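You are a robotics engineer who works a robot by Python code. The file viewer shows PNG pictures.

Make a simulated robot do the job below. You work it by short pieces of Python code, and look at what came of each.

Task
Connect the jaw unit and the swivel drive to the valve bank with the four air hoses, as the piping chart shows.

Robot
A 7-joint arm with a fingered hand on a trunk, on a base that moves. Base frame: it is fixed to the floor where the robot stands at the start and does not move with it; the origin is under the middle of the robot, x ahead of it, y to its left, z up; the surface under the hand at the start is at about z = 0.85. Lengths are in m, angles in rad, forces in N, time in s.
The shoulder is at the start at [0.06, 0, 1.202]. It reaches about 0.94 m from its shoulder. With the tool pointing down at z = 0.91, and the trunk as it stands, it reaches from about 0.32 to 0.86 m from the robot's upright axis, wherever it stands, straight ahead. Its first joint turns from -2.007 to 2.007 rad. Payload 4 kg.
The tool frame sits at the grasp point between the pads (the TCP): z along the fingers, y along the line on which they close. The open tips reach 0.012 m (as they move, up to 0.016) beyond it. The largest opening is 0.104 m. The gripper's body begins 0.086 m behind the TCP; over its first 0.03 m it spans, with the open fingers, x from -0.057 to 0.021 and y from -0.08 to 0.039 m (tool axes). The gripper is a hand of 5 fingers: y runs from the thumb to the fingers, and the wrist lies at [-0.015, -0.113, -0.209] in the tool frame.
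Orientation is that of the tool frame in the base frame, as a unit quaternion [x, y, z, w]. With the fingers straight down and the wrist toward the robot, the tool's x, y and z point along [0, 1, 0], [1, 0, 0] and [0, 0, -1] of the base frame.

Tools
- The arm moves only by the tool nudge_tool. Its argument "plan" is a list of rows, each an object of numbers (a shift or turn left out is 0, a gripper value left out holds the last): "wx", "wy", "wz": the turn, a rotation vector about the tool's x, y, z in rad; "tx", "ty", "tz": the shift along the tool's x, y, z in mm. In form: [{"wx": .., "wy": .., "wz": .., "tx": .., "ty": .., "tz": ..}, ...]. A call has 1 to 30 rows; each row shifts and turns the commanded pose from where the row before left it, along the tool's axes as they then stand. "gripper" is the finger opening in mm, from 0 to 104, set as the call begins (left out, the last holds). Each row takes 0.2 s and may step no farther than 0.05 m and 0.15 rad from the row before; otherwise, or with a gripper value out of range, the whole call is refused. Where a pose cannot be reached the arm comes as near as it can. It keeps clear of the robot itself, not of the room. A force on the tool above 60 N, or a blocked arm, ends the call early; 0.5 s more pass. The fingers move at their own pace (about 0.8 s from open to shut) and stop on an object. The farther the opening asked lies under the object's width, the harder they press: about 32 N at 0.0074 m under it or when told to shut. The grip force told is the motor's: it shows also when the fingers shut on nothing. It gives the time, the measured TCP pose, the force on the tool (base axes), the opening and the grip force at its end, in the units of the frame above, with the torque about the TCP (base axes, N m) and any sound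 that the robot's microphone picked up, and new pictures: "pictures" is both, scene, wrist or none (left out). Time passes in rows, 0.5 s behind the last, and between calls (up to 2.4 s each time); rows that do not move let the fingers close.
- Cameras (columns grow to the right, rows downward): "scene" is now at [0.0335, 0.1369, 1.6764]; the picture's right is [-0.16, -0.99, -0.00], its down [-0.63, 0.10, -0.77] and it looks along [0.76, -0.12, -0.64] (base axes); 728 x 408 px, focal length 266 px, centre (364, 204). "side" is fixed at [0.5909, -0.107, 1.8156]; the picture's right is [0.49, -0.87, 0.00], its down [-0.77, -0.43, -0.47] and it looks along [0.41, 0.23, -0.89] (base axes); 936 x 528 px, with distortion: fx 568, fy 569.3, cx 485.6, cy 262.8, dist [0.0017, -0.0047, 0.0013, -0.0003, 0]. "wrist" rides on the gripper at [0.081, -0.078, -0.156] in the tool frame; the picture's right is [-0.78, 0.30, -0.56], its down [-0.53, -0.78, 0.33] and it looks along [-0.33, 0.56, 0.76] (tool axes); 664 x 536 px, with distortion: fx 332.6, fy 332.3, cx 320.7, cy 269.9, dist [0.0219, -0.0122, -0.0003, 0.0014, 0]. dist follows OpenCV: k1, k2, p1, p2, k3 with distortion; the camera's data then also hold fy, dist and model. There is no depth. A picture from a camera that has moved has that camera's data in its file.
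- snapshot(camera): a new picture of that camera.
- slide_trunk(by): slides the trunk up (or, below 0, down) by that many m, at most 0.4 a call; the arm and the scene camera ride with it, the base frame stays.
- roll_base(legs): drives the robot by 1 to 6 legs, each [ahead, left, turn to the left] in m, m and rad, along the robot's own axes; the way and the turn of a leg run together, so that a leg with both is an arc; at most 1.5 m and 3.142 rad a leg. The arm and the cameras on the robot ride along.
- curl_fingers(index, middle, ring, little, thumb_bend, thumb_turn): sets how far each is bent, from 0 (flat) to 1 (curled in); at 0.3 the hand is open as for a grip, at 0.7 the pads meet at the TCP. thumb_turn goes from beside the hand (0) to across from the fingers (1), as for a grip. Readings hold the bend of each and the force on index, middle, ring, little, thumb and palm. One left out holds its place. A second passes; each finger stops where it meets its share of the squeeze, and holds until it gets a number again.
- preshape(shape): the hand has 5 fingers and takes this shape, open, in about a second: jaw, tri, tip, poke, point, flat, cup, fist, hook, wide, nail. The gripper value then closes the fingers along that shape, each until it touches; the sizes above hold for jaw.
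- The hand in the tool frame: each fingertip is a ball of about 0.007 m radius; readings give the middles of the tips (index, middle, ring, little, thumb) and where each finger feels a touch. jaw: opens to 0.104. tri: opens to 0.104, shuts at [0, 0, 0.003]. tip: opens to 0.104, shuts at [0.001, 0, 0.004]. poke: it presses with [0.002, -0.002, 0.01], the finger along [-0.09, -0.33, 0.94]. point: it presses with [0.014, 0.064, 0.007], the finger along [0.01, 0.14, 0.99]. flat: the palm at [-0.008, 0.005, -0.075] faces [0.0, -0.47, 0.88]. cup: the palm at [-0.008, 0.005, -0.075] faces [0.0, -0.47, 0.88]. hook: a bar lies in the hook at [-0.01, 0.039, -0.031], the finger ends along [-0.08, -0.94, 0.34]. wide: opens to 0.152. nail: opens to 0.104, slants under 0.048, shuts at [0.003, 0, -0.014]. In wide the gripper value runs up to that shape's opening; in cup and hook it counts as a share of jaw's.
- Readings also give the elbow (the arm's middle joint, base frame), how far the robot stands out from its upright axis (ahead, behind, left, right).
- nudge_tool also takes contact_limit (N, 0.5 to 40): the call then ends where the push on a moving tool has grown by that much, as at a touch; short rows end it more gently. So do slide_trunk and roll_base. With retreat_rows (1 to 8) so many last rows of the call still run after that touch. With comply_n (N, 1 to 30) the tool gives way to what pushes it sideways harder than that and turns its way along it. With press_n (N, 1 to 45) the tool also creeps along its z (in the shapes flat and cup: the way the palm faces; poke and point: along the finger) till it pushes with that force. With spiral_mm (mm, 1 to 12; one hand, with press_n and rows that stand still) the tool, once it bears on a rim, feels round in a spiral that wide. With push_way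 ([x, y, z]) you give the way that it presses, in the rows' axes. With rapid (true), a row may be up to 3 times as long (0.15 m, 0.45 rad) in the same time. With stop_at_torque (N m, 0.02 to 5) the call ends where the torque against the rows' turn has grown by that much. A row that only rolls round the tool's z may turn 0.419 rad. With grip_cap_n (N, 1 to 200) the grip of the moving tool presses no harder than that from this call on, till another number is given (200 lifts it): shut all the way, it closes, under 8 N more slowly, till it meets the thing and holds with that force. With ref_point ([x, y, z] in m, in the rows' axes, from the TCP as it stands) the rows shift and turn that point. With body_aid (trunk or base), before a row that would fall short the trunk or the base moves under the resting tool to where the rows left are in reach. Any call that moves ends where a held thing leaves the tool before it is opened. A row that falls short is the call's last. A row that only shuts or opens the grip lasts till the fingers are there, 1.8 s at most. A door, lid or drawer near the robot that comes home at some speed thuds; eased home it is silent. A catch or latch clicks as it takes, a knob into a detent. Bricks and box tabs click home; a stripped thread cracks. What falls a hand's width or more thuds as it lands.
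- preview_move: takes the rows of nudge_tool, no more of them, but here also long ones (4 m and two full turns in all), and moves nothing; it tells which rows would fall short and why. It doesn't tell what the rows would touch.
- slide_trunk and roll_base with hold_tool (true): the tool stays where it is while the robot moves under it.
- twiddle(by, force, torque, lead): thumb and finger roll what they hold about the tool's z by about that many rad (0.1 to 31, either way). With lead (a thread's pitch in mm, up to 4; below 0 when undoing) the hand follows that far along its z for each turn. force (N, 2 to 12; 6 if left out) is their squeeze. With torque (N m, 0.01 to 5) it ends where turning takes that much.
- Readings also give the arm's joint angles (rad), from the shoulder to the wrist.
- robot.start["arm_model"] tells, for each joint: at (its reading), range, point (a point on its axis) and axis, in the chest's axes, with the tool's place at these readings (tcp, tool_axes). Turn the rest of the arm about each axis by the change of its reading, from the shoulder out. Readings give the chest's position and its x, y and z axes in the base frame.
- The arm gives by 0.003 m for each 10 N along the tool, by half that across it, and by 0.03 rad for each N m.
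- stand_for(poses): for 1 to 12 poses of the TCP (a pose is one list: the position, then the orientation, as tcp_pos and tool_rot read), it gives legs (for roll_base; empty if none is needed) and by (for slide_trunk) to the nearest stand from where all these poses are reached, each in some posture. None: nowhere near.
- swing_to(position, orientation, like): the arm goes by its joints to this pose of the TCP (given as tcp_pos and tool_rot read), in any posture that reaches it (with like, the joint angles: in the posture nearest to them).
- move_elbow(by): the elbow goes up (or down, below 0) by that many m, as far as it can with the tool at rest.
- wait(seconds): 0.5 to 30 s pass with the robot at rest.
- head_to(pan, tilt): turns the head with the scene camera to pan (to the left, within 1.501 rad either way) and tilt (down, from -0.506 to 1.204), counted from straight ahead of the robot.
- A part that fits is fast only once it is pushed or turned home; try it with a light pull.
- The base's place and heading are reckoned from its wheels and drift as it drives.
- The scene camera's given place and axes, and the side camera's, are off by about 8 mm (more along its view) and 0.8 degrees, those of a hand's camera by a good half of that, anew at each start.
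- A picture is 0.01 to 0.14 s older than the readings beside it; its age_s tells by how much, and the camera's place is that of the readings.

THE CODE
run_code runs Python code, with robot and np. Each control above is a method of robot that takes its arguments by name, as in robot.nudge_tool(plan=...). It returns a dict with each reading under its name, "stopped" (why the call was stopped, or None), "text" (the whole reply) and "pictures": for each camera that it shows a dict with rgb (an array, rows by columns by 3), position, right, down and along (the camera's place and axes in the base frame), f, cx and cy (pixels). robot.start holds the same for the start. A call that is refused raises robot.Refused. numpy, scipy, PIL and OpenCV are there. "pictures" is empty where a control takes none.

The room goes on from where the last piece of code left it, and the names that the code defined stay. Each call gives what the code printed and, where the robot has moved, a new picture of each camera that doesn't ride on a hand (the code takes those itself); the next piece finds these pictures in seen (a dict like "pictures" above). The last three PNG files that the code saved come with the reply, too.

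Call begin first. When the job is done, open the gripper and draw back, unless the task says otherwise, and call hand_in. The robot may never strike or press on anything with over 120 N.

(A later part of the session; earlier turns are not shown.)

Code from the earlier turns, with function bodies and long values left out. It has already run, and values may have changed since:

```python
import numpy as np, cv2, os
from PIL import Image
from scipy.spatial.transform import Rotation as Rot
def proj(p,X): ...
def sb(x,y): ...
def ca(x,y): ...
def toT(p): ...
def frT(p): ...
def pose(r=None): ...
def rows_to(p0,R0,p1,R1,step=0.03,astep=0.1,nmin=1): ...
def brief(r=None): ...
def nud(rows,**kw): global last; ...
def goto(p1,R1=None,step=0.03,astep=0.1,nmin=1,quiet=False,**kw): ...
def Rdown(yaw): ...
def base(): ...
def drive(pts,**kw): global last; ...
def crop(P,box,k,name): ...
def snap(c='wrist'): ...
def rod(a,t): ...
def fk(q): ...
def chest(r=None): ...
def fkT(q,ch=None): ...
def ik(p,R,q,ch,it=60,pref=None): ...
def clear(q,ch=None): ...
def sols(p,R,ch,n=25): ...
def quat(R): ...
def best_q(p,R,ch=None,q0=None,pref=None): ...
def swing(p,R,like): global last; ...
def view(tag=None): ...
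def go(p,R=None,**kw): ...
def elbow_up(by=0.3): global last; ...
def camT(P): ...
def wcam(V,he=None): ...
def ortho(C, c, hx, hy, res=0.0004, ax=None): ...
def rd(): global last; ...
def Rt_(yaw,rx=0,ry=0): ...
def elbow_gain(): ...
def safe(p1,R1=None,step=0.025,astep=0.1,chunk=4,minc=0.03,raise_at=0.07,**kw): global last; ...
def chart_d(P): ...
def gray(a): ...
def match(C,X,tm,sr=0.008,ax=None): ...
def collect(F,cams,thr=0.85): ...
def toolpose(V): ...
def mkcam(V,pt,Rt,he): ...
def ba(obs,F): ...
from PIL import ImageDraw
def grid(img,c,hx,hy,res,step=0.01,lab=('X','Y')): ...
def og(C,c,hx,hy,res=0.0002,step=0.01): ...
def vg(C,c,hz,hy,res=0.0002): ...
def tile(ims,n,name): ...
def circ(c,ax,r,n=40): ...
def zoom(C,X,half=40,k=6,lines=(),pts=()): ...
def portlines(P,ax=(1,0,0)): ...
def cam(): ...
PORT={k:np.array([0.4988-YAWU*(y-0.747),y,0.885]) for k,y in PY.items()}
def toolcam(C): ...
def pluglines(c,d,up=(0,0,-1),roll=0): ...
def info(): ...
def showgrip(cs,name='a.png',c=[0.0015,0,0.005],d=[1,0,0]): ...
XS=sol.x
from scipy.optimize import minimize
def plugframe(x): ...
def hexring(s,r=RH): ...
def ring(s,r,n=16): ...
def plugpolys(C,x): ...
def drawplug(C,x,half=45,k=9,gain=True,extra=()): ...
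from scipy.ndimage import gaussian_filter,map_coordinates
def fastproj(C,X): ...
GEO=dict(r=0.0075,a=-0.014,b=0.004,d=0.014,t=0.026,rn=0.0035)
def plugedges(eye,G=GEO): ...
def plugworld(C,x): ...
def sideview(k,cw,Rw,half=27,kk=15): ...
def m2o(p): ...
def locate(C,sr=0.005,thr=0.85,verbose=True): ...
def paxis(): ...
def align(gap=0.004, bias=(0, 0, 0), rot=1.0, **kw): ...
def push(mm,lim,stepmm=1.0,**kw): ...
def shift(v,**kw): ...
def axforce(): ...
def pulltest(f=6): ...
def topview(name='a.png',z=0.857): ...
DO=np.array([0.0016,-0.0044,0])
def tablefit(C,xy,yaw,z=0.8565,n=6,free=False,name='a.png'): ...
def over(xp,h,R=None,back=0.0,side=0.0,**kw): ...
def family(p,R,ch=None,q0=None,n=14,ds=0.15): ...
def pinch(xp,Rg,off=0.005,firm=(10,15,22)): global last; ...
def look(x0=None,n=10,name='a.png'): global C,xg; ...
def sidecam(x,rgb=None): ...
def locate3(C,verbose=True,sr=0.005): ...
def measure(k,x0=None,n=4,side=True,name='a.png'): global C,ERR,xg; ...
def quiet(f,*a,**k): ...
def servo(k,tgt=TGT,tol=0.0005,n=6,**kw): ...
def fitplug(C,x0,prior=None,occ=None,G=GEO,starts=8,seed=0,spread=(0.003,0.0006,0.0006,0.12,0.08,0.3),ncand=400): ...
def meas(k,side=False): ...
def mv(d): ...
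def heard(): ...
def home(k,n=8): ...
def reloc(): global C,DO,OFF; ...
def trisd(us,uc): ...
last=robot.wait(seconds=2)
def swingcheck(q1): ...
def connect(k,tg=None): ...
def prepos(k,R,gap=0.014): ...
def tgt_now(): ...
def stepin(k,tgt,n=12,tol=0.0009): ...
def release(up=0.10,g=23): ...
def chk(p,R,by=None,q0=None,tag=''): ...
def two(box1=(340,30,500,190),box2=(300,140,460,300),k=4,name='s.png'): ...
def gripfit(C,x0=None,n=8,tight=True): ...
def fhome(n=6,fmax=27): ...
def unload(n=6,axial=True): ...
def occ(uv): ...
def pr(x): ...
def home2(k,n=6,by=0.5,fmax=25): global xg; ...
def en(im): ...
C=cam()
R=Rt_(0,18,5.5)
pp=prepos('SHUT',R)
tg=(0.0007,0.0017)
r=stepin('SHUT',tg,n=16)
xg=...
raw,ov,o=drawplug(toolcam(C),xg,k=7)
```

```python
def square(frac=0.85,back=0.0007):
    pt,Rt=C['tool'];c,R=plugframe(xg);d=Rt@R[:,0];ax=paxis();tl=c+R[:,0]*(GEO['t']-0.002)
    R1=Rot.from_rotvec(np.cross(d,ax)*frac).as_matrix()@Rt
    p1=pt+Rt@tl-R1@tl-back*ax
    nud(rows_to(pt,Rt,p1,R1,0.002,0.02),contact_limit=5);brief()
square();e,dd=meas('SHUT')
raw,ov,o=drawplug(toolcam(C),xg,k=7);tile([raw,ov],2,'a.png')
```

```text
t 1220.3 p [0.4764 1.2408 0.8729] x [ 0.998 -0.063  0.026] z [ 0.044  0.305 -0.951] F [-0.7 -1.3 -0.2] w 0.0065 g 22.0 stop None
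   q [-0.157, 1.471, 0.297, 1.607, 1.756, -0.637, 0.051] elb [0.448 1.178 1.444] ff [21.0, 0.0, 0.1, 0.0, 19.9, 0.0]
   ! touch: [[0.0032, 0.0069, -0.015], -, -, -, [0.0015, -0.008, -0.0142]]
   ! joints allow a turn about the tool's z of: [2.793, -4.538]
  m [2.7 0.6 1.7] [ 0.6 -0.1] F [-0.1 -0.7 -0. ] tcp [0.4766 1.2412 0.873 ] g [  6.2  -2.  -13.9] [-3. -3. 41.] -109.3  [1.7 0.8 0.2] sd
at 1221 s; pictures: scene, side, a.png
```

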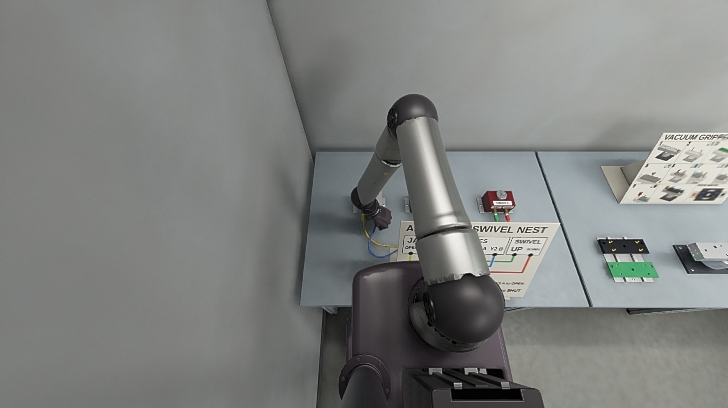

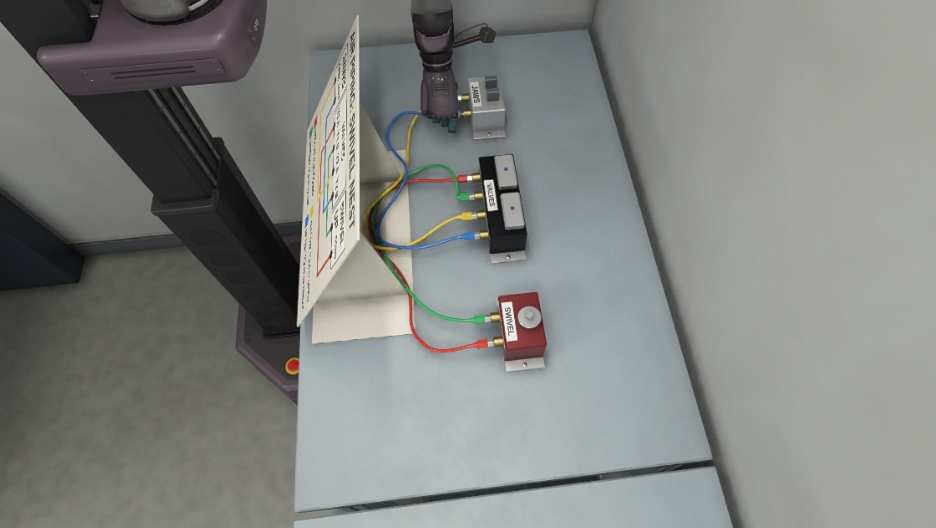

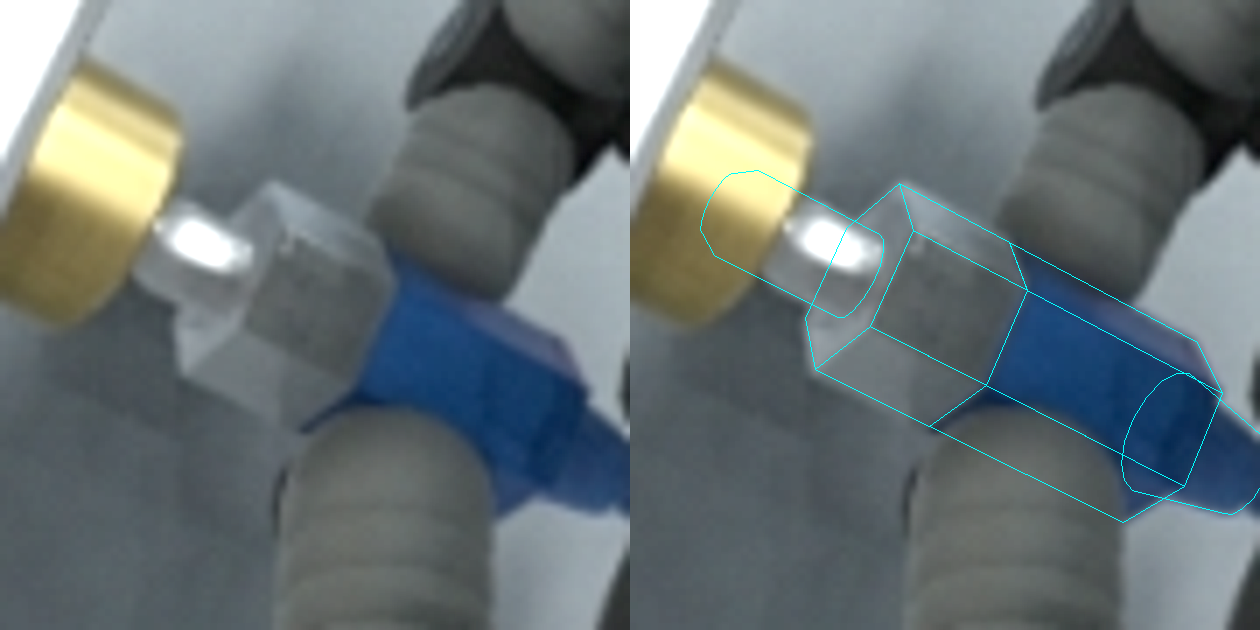

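```python
x00=xg.copy()
push(6,6);xg=x00.copy();e,dd=meas('SHUT')
if e[0]>0.005 and abs(dd[1:]).max()<0.09:
    nud([{}]*4,gripper=0,grip_cap_n=32);e,dd=meas('SHUT')
    s=home2('SHUT',n=5,by=0.4,fmax=21);print('snap',s)
raw,ov,o=drawplug(toolcam(C),xg,k=7);tile([raw,ov],2,'a.png')
```

```text
t 1222.8 p [0.4777 1.242  0.8726] x [ 0.998 -0.066  0.023] z [ 0.043  0.304 -0.952] F [-5.8 -2.4 -0.7] w 0.007 g 21.4 stop None
   q [-0.152, 1.475, 0.302, 1.597, 1.765, -0.644, 0.035] elb [0.449 1.178 1.438] ff [21.3, 0.1, 0.0, 0.0, 19.2, 0.1]
   ! touch: [[0.0029, 0.0054, -0.0138], -, -, -, [0.0028, -0.0079, -0.013]]
   ! joints allow a turn about the tool's z of: [2.793, -4.887]
  m [6.  0.8 3.5] [0.5 1.6] F [-3.7 -1.8 -0.1] tcp [0.4787 1.2416 0.8717] g [  6.5  -2.5 -14.9] [-4. -1. 42.] -91.9  [ 0.8  1.1 -1. ] 
  m [5.9 0.7 2.9] [0.9 0.7] F [-3.3 -1.4  0.5] tcp [0.4787 1.2418 0.8717] g [  6.5  -2.1 -14.9] [-4. -2. 41.] -94.9  [ 0.8  1.1 -0.9] 
  push [-8.5 -3.3  0.3] [] None 0.0069 [0.0047, 0.0106, -0.0143] [0.0016, -0.0125, -0.0157]
  m [7.5 0.7 3.3] [-0.3  3.2] F [-9.7 -2.3  0.3] tcp [0.4813 1.242  0.8714] g [  6.3  -2.  -15.5] [-3.  1. 41.] -93.3  [1.5 0.6 0. ] sd 
  push [-14.6  -2.    1.1] [] None 0.0068 [0.0028, 0.0107, -0.0145] [0.0016, -0.0125, -0.0157]
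  m [ 7.7 -1.4  1.4] [-2.9  0.8] F [-15.   -1.8   0.6] tcp [0.4827 1.2416 0.8723] g [  4.8  -0.9 -14.1] [-0. -1. 45.] -92.4  [1.3 0.6 0. ] sd 
  push [-12.9  -1.9  -1.2] ['heard: snap'] None 0.0067 [0.0028, 0.0107, -0.0145] [0.001, -0.0124, -0.0164]
  m [12.7  0.8  3.6] [1.1 1. ] F [-12.8  -1.5  -1.2] tcp [0.4864 1.2416 0.8738] g [  5.9  -2.  -15.1] [-4. -2. 42.] -86.8  [1.1 0.9 0.8] sd 
snap True
at 1232 s; pictures: scene, side, a.png
```

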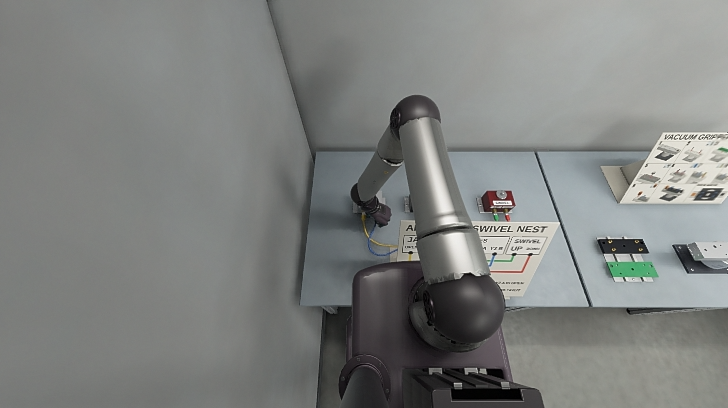

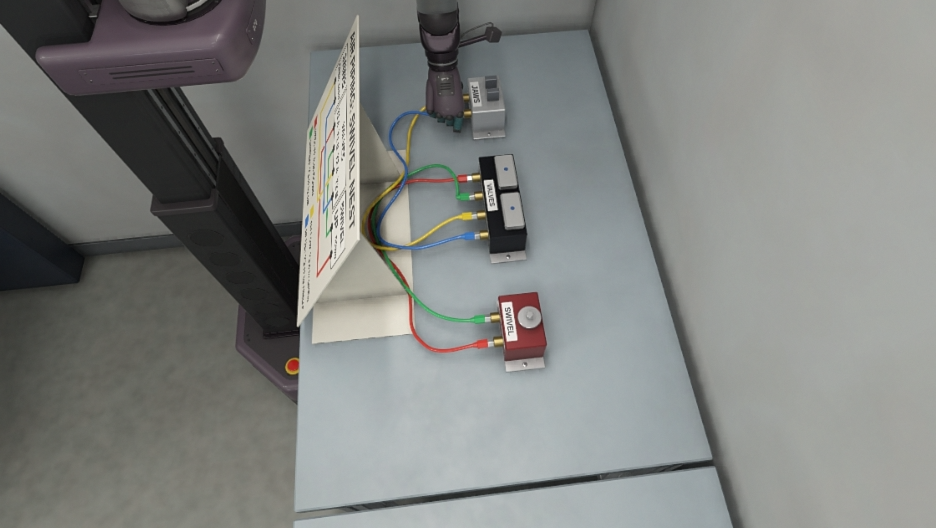

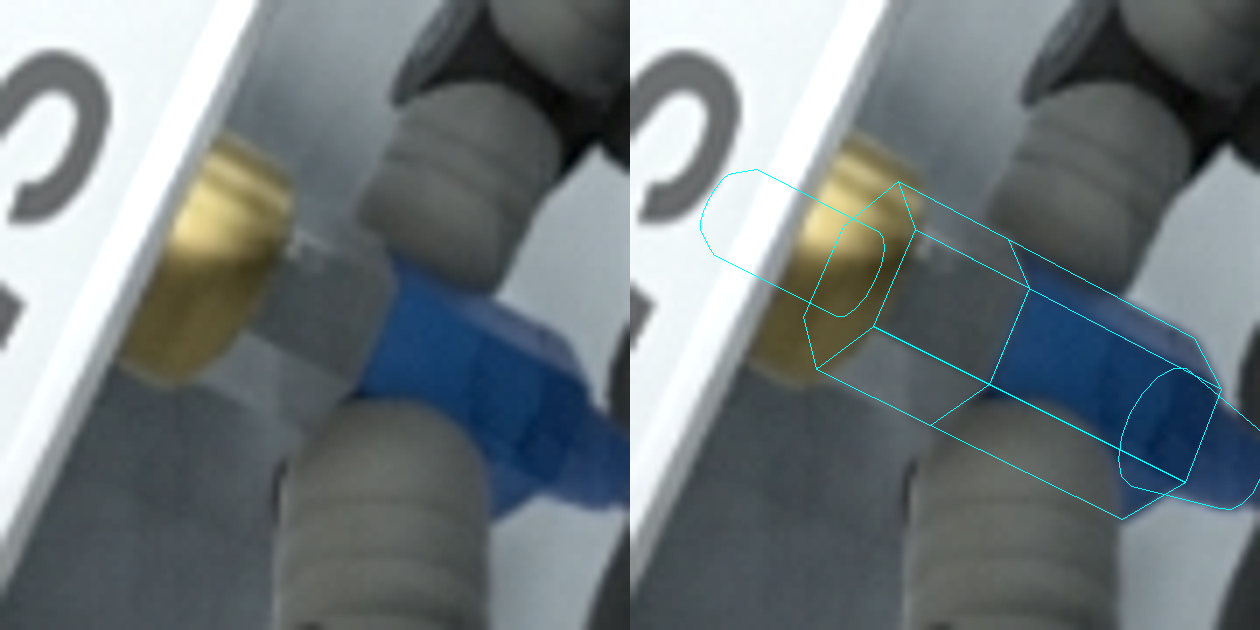

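```python
pulltest();e,dd=meas('SHUT')
raw,ov,o=drawplug(toolcam(C),xg,k=7);tile([raw,ov],2,'a.png')
if e[0]>0.0103 and axforce()>3:
    ok=release(0.13);print(ok)
    if ok: ok=safe([0.46,1.25,1.04],Rt_(20,0,0),chunk=3,minc=0.045)
    C=cam();Image.fromarray(C['rgb']).save('w.png');topview('top.png')
```

```text
ax -13.5 [0.4866 1.241  0.8732]
   ax -4.4 [0.4853 1.2423 0.873 ]
   ax 3.9 [0.4831 1.2425 0.8732]
   ax 4.5 [0.483  1.2426 0.8732]
   ax 5.9 [0.4836 1.242  0.8725]
  m [11.7  0.1  2. ] [-1.6  1.3] F [ 5.9 -0.4  0.1] tcp [0.484  1.2431 0.8724] g [  7.4  -1.4 -14. ] [-1. -1. 39.] -80.1  [ 1.1  1.6 -0.1] 
t 1241.2 p [0.4843 1.2418 0.873 ] x [ 0.998 -0.065  0.026] z [ 0.045  0.303 -0.952] F [ 0.4  1.3 -0.3] w 0.0242 g 0.1 stop None
   q [-0.143, 1.477, 0.311, 1.58, 1.773, -0.654, 0.009] elb [0.451 1.175 1.442] ff [0.0, 0.0, 0.0, 0.0, 0.1, 0.0]
   ! mean force: [-0.41, 0.12, -0.19]
   ! joints allow a turn about the tool's z of: [2.793, -5.061]
t 1245.0 p [0.4818 1.2356 1.0018] x [ 0.998 -0.065  0.026] z [ 0.045  0.303 -0.952] F [0.4 0.7 0.2] w 0.0242 g 0.1 stop None
   q [-0.049, 1.133, 0.412, 1.847, 1.897, -0.744, -0.091] elb [0.425 1.142 1.556] ff [0.1, 0.1, 0.1, 0.0, 0.0, 0.1]
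   ! joints allow a turn about the tool's z of: [4.363, -6.283]
   clear [(0.112, 0.226), (0.112, 0.227)]
True
t 1247.4 p [0.4599 1.2511 1.0399] x [0.941 0.339 0.002] z [ 0.003 -0.    -1.   ] F [-0.6  0.2  0.2] w 0.0242 g 0.1 stop None
   q [-0.305, 1.072, 0.386, 1.916, 1.789, -1.009, -0.159] elb [0.399 1.222 1.574] ff [0.0, 0.0, 0.1, 0.0, 0.0, 0.0]
   ! joints allow a turn about the tool's z of: [4.363, -2.443]
   clear [(0.111, 0.196), (0.109, 0.162)]
at 1248 s; pictures: scene, side, a.png, w.png, top.png
```

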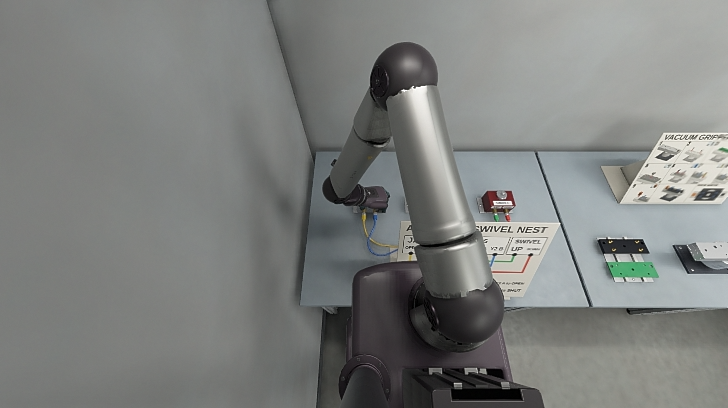

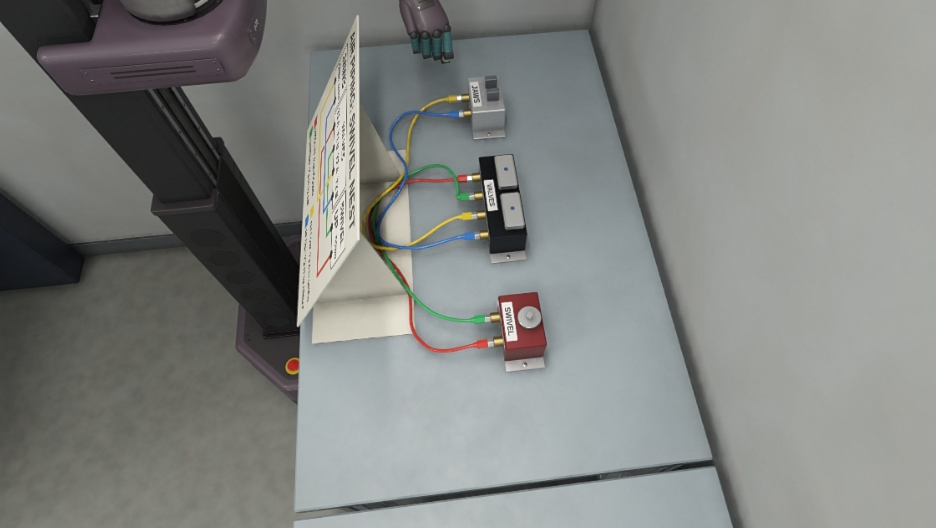

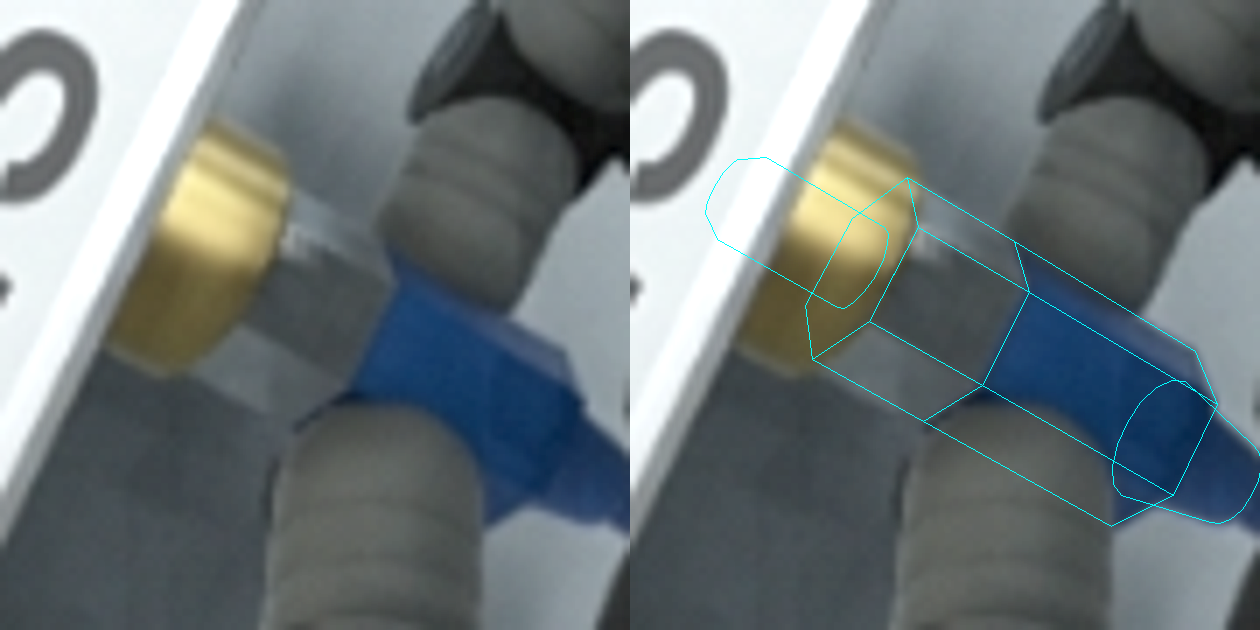

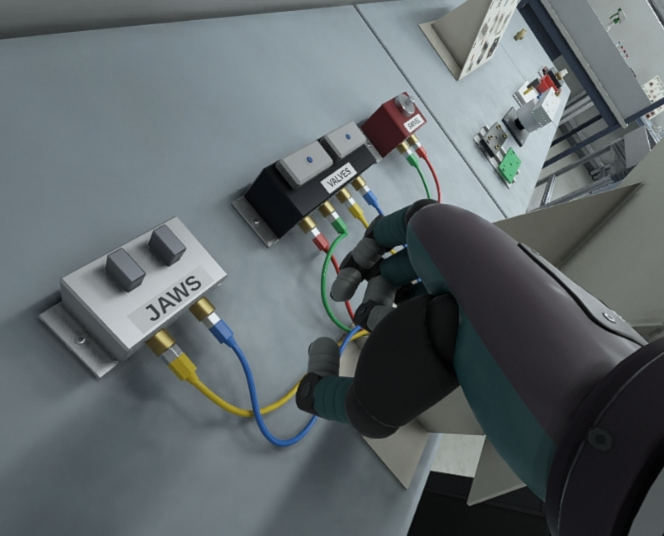

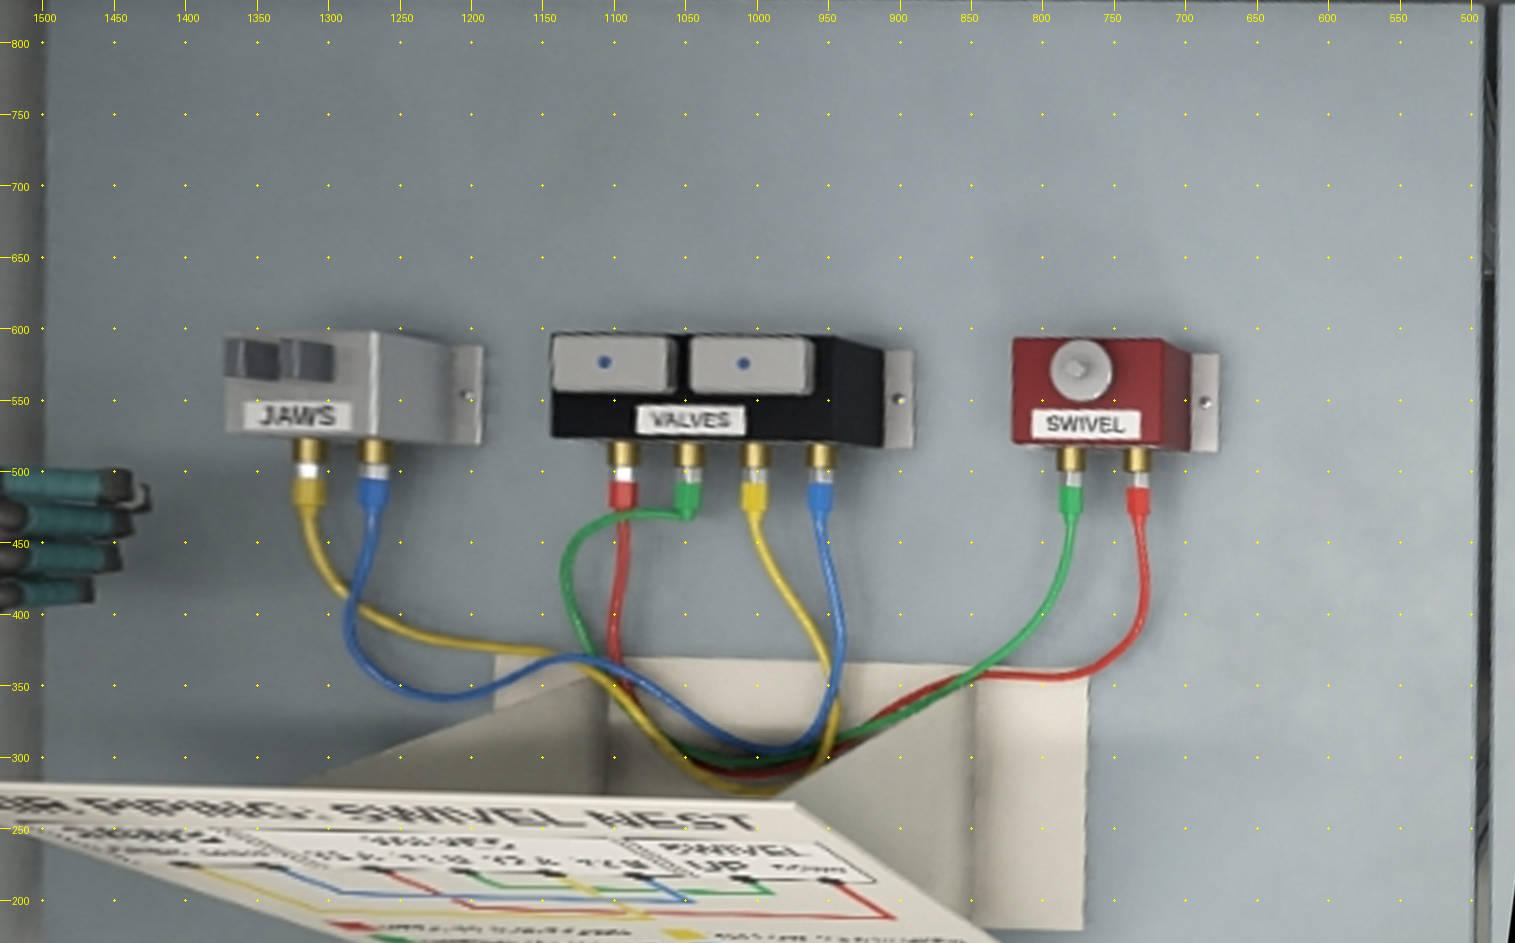

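```python
q0=last['joint angles']
for p,R in [([0.455,1.105,0.87],Rt_(-45,0,0)),([0.455,1.105,0.87],Rt_(-35,5,0)),([0.42,1.07,0.88],Rt_(-25,5,-8)),([0.395,1.04,0.87],Rt_(-15,8,-12))]:
    chk(p,R,q0=q0)
ok=safe([0.48,1.13,1.0],Rt_(-10,0,0),chunk=3,minc=0.045)
C1=cam()
if ok: ok=safe([0.47,1.09,0.96],Rt_(-30,0,0),chunk=3,minc=0.045,contact_limit=5)
C2=cam();Image.fromarray(np.hstack([C1['rgb'],C2['rgb']])).save('w.png')
```

```text
[0.455 1.105 0.87 ] e 0.0000 q [-0.15  1.53  0.01  1.41  2.62 -0.82 -0.16] clear (0.122, 0.213) elb [0.45 1.18 1.42] wr [0.52 1.2  1.08]
 [0.455 1.105 0.87 ] e 0.0000 q [-0.15  1.49  0.01  1.53  2.44 -0.66 -0.14] clear (0.107, 0.224) elb [0.45 1.18 1.44] wr [0.5  1.19 1.09]
 [0.42 1.07 0.88] e 0.0000 q [-0.05  1.45  0.01  1.63  2.32 -0.61 -0.32] clear (0.094, 0.239) elb [0.46 1.15 1.45] wr [0.47 1.15 1.1 ]
 [0.395 1.04  0.87 ] e 0.0001 q [ 0.06  1.47  0.01  1.69  2.08 -0.54 -0.36] clear (0.075, 0.26) elb [0.46 1.11 1.44] wr [0.45 1.11 1.09]
t 1250.0 p [0.4788 1.1335 1.0011] x [ 0.984 -0.179 -0.002] z [-0.002 -0.001 -1.   ] F [-0.2  0.5  0.3] w 0.0242 g 0.1 stop None
   q [-0.047, 1.176, 0.302, 1.78, 1.965, -0.977, -0.117] elb [0.43  1.143 1.54 ] ff [0.1, 0.0, 0.0, 0.0, 0.0, 0.0]
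   ! joints allow a turn about the tool's z of: [4.189, -6.283]
   clear [(0.101, 0.214), (0.114, 0.21)]
t 1254.1 p [0.4686 1.0912 0.9605] x [ 0.866 -0.5    0.003] z [ 0.001 -0.004 -1.   ] F [ 0.1 -0.3  0. ] w 0.0242 g 0.2 stop None
   q [0.054, 1.293, 0.265, 1.662, 2.112, -0.965, -0.047] elb [0.441 1.109 1.502] ff [0.0, 0.0, 0.0, 0.1, 0.1, 0.0]
   ! joints allow a turn about the tool's z of: [3.84, -6.283]
   clear [(0.122, 0.206), (0.128, 0.204)]
at 1255 s; pictures: scene, side, w.png
```

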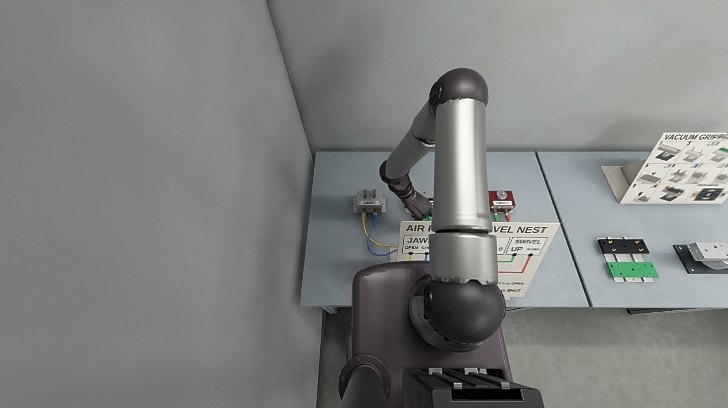

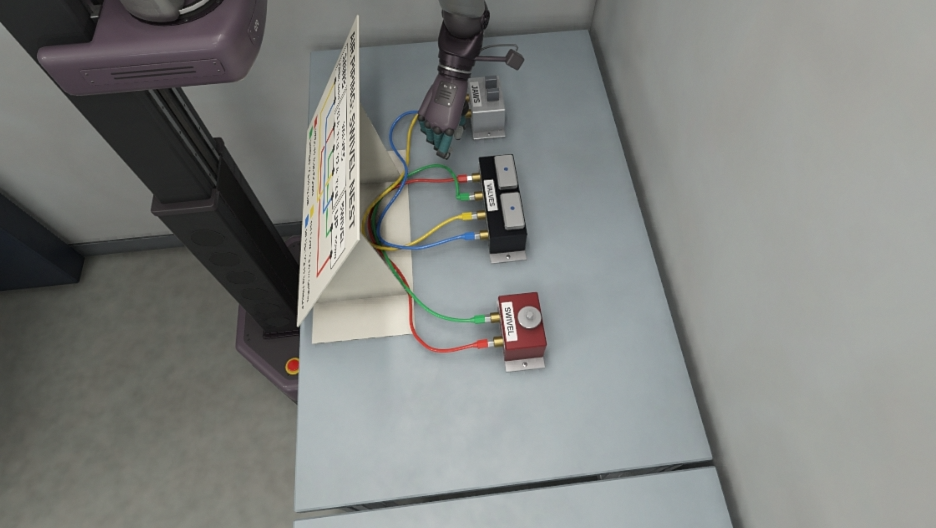

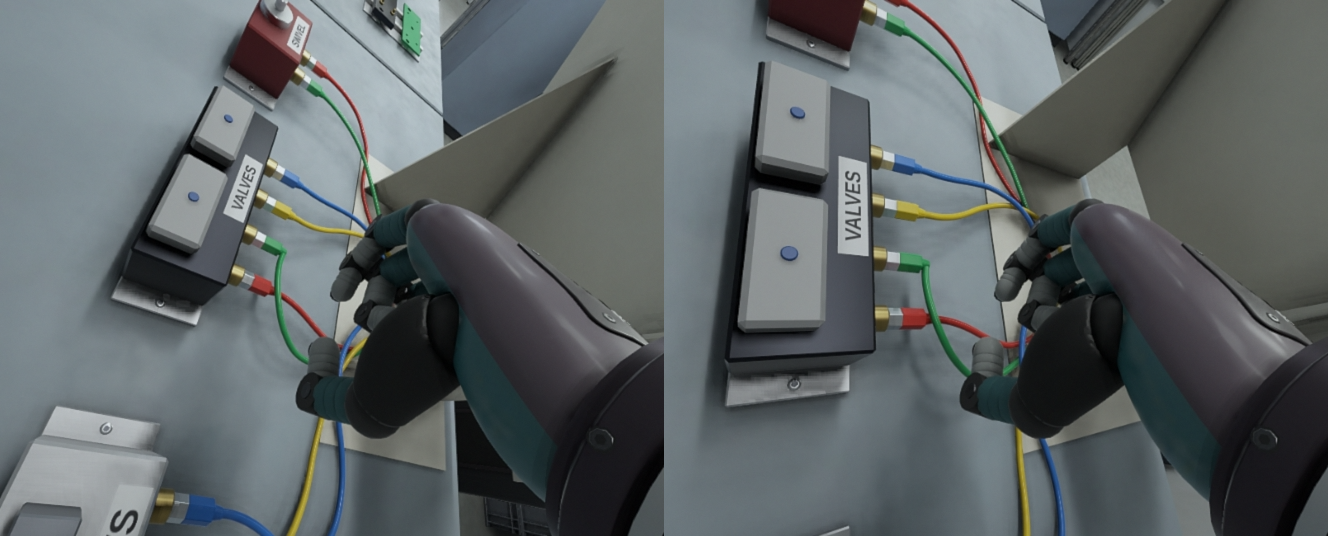

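```python
from scipy.interpolate import CubicSpline
Sx=sidecam(XS,snap('side')['rgb']);Sx['position']=Sx['position']+DO
def gscore(P,s=0.8):
    a=P['rgb'].astype(float);return gaussian_filter(np.clip((a[...,1]-np.maximum(a[...,0],a[...,2]))/(a[...,1]+20),0,1),s)
def gcurve(views,K0,fix0=True):
    K0=np.array(K0,float);n=len(K0);tt=np.linspace(0,n-1,50)
    x=K0.copy()
    for s in (3,1.5,0.8):
        G=[gscore(v,s*(0.6 if v is Sx else 1)) for v in views]
        def cost(z):
            K=x+z.reshape(n,3)*0.001;P=CubicSpline(np.arange(n),K)(tt);c=0
            for v,g in zip(views,G):
                uv=proj(v,P);c-=map_coordinates(g,[uv[:,1],uv[:,0]],order=1).mean()/np.percentile(g[g>0.03],90)
            L=np.linalg.norm(np.diff(K,axis=0),axis=1);L0=np.linalg.norm(np.diff(K0,axis=0),axis=1)
            return c*100+0.5*(((K[0]-K0[0])/0.001)**2).sum()+0.2*(((L-L0)/0.003)**2).sum()+0.3*((np.diff(K[:,2],2)/0.005)**2).sum()
        r=minimize(cost,np.zeros(n*3),method='Powell',options=dict(xtol=0.05,ftol=1e-4,maxiter=8));x=x+r.x.reshape(n,3)*0.001
    return x
J=m2o(PORT['Y1B'])-paxis()*0.034;print(J)
K0=[J,[0.469,1.05,0.89],[0.465,1.075,0.89],[0.452,1.097,0.885],[0.43,1.11,0.877],[0.405,1.112,0.868],[0.385,1.11,0.862]]
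K=gcurve([Sx,C1,C2],K0);print(K)
ims=[]
for v,b in((Sx,(400,150,490,220)),(C1,(220,240,360,380)),(C2,(200,250,360,400))):
    k=600/(b[3]-b[1]);im=crop(v,b,k,'a.png');d=ImageDraw.Draw(im)
    for u in (proj(v,K)-b[:2]+0.5)*k:d.ellipse([u[0]-4,u[1]-4,u[0]+4,u[1]+4],outline=(255,0,255),width=2)
    ims.append(np.array(im)[:599])
Image.fromarray(np.hstack(ims)).save('a.png')
```

```text
[0.4677 1.0236 0.885 ]
[[0.4685 1.0243 0.8842]
 [0.4707 1.0424 0.8882]
 [0.4667 1.0693 0.8877]
 [0.456  1.0931 0.8866]
 [0.4454 1.1054 0.8821]
 [0.4388 1.1107 0.8794]
 [0.4328 1.113  0.8739]]
at 1255 s; pictures: none, as the robot has not moved
```

```python
Ph=np.array([0.451,1.0995,0.8845]);Rh=Rt_(-42,-2,0)
ph=Ph-Rh@[0.003,0,-0.0142]
goto(ph+[0,0,0.022],Rh,step=0.01,gripper=20,contact_limit=4);print(clear(last['joint angles']))
C3=cam()
K=gcurve([Sx,C1,C2,C3],[J,[0.4707,1.0424,0.888],[0.4667,1.069,0.888],[0.456,1.093,0.8866],[0.4454,1.1054,0.882]]);print(K)
b=(230,240,400,410);k=5;im=crop(C3,b,k,'b.png');d=ImageDraw.Draw(im)
for u in (proj(C3,np.vstack([K,Ph]))-b[:2]+0.5)*k:d.ellipse([u[0]-4,u[1]-4,u[0]+4,u[1]+4],outline=(255,0,255),width=2)
im.save('b.png')
```

```text
t 1258.0 p [0.4514 1.0995 0.8936] x [ 0.745 -0.667  0.002] z [-0.02  -0.024 -1.   ] F [ 0.5 -0.4  0. ] w 0.0201 g 0.1 stop None
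   q [0.058, 1.497, 0.274, 1.48, 2.199, -0.99, 0.051] elb [0.454 1.107 1.432] ff [0.0, 0.1, 0.1, 0.1, 0.1, 0.1]
   ! joints allow a turn about the tool's z of: [3.665, -6.283]
(0.123, 0.214)
[[0.4683 1.0257 0.884 ]
 [0.4706 1.0371 0.8876]
 [0.4681 1.0658 0.8892]
 [0.4582 1.0899 0.8877]
 [0.4524 1.0977 0.8848]]
at 1259 s; pictures: scene, side, b.png
```

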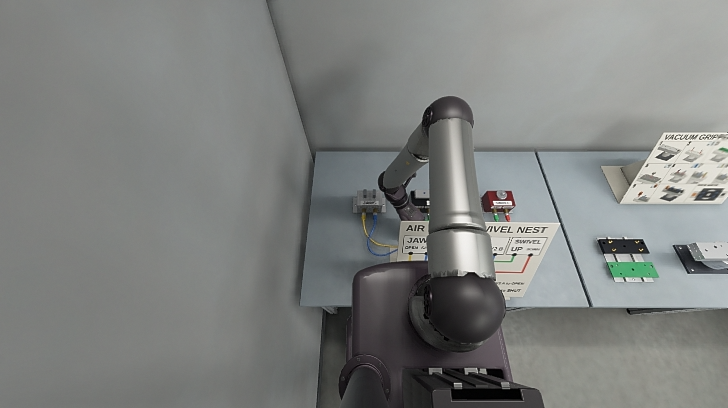

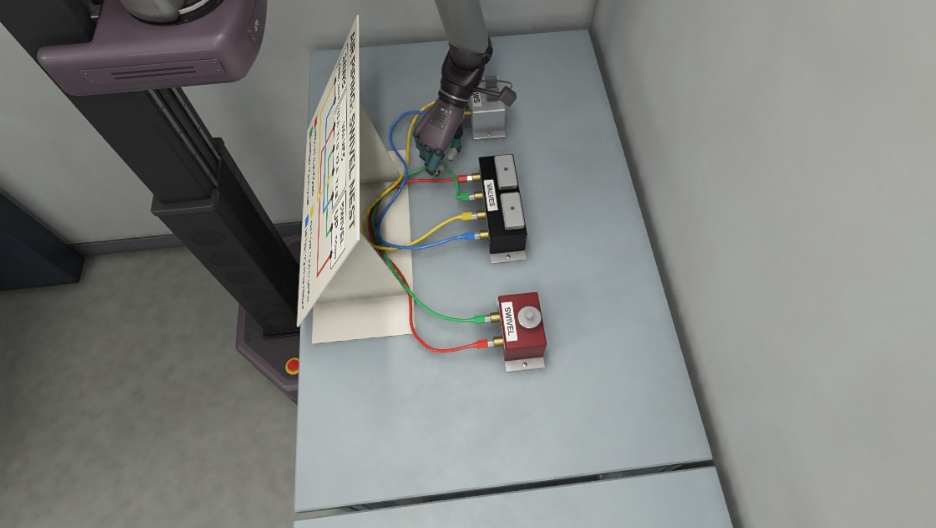

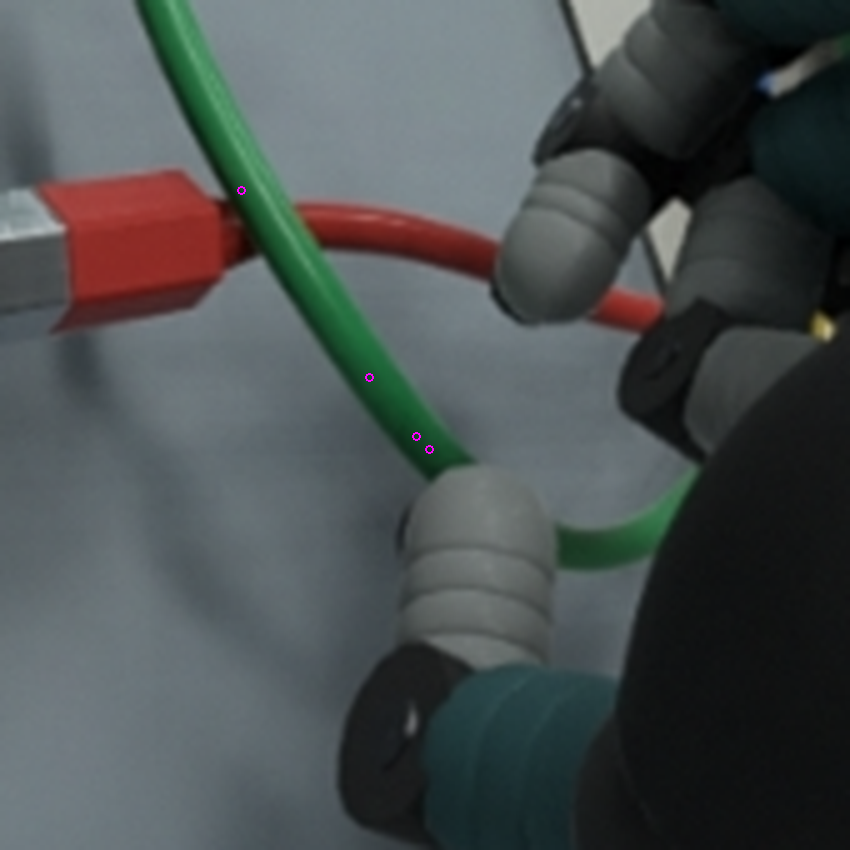

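```python
pt,Rt=C3['tool'];nud(rows_to(pt,Rt,ph+[0,0,-0.001],Rh,0.005,0.05),gripper=17,contact_limit=3);brief()
C=cam();a=crop(C,(250,250,390,390),5,'b.png')
if not last['stopped']:
    nud([{}]*6,gripper=0,grip_cap_n=3);brief();info()
C=cam();b=crop(C,(250,250,390,390),5,'b.png');tile([np.array(a),np.array(b)],2,'b.png')
```

```text
t 1260.1 p [0.4489 1.0999 0.8694] x [ 0.745 -0.667 -0.005] z [-0.028 -0.023 -0.999] F [-0.2  0.9  0.6] w 0.0165 g 0.1 stop None
   q [0.049, 1.566, 0.272, 1.414, 2.196, -0.995, 0.044] elb [0.454 1.111 1.409] ff [0.0, 0.1, 0.0, 0.0, 0.0, 0.1]
   ! joints allow a turn about the tool's z of: [3.665, -5.236]
t 1262.6 p [0.4487 1.0998 0.8693] x [ 0.745 -0.667 -0.005] z [-0.028 -0.023 -0.999] F [ 0.  -1.1  0.6] w 0.0001 g 3.3 stop None
   q [0.049, 1.566, 0.272, 1.415, 2.196, -0.995, 0.044] elb [0.454 1.112 1.408] ff [0.0, 0.1, 0.0, 0.0, 0.0, 0.0]
   ! mean force: [-0.02, -0.03, 0.06]
   ! joints allow a turn about the tool's z of: [3.665, -5.236]
   tips [[0.0039, 0.0051, -0.0126], [-0.0089, -0.0041, -0.0519], [0.0022, -0.012, -0.0154]] touch None
at 1263 s; pictures: scene, side, b.png
```

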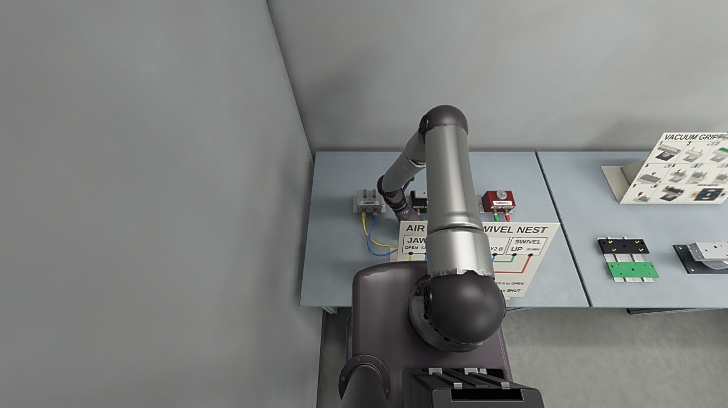

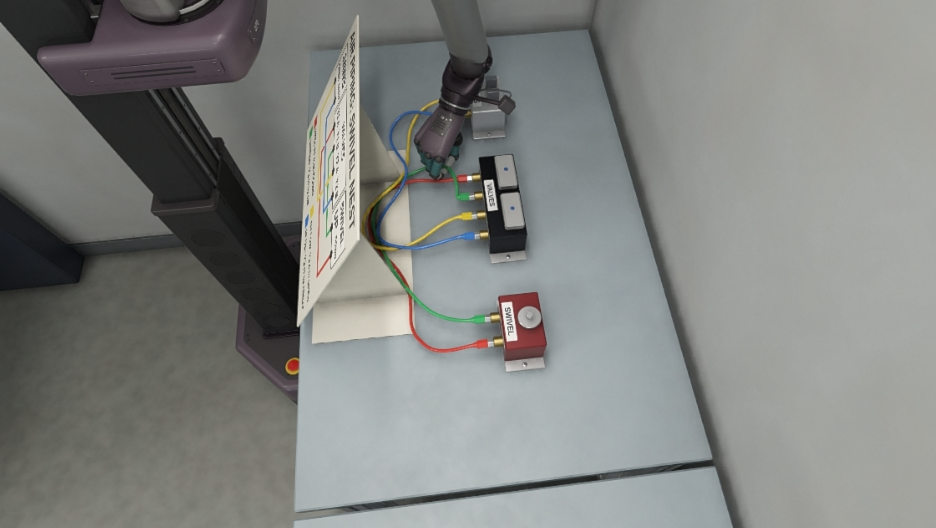

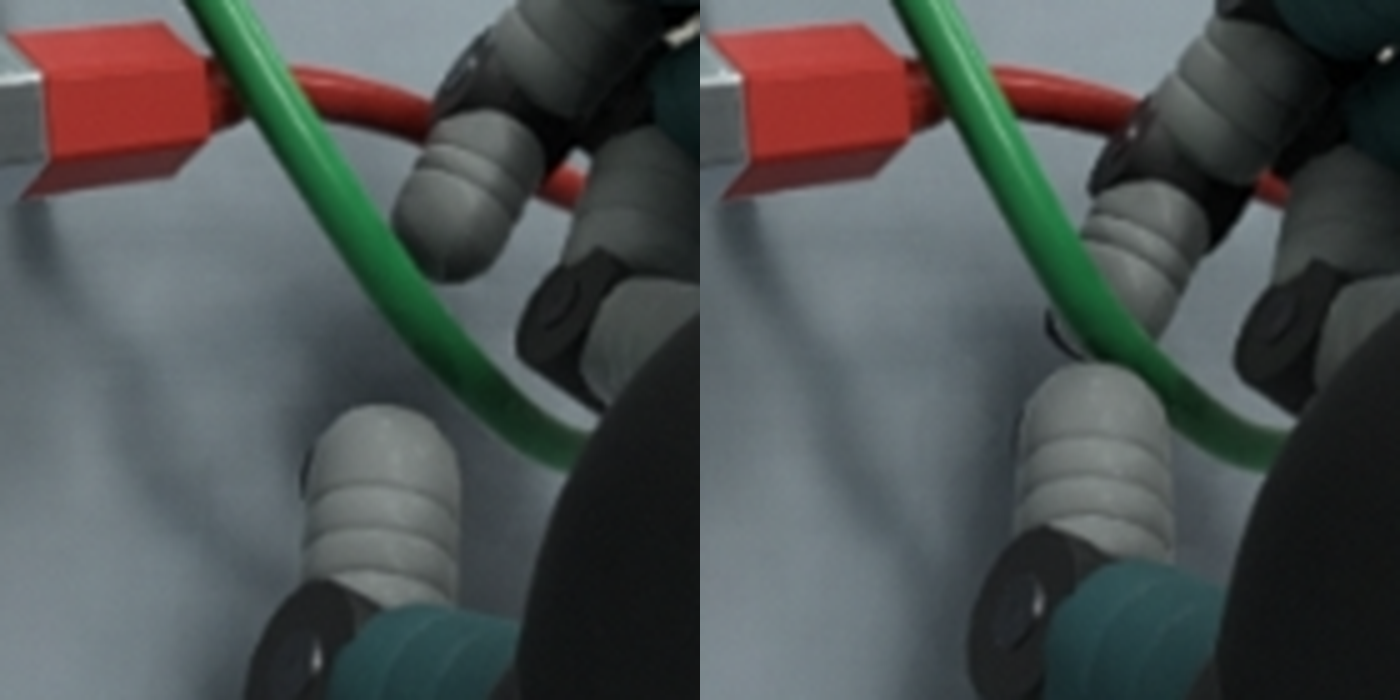

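```python
ims=[]
for P_,R in [([0.448,1.097,0.895],Rt_(-40,0,0)),([0.428,1.078,0.897],Rt_(-35,0,-4)),([0.41,1.05,0.895],Rt_(-25,0,-8))]:
    goto(np.array(P_)-R@[0.003,0,-0.0142],R,step=0.005,astep=0.04,contact_limit=3);print(clear(last['joint angles']))
    ims.append(cam()['rgb'][130:480,170:470])
    if last['stopped']:break
tile([np.array(Image.fromarray(i).resize((540,630),Image.LANCZOS)) for i in ims],len(ims),'b.png')
```

```text
t 1264.2 p [0.4447 1.0989 0.88  ] x [ 0.763 -0.647  0.006] z [ 0.003 -0.006 -1.   ] F [-0.5 -0.5  0.1] w 0.0 g 3.1 stop None
   q [0.052, 1.52, 0.262, 1.494, 2.159, -0.934, 0.075] elb [0.456 1.106 1.422] ff [0.0, 0.0, 0.1, 0.0, 0.0, 0.0]
   ! joints allow a turn about the tool's z of: [3.665, -4.712]
(0.114, 0.224)
t 1266.5 p [0.4245 1.0825 0.883 ] x [ 0.818 -0.571 -0.069] z [-0.057  0.039 -0.998] F [0.2 1.3 0.5] w 0.0 g 2.9 stop None
   q [0.091, 1.503, 0.237, 1.564, 2.114, -0.888, -0.019] elb [0.454 1.095 1.429] ff [0.1, 0.0, 0.0, 0.0, 0.0, 0.1]
   ! joints allow a turn about the tool's z of: [3.84, -5.934]
(0.102, 0.237)
t 1269.1 p [0.4054 1.0519 0.8821] x [ 0.895 -0.424 -0.139] z [-0.126  0.058 -0.99 ] F [-0.5  1.1  0.9] w 0.0 g 3.2 stop None
   q [0.122, 1.497, 0.187, 1.63, 2.0, -0.833, -0.124] elb [0.451 1.084 1.432] ff [0.0, 0.0, 0.0, 0.0, 0.0, 0.0]
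   ! joints allow a turn about the tool's z of: [4.189, -6.283]
(0.087, 0.249)
at 1270 s; pictures: scene, side, b.png
```

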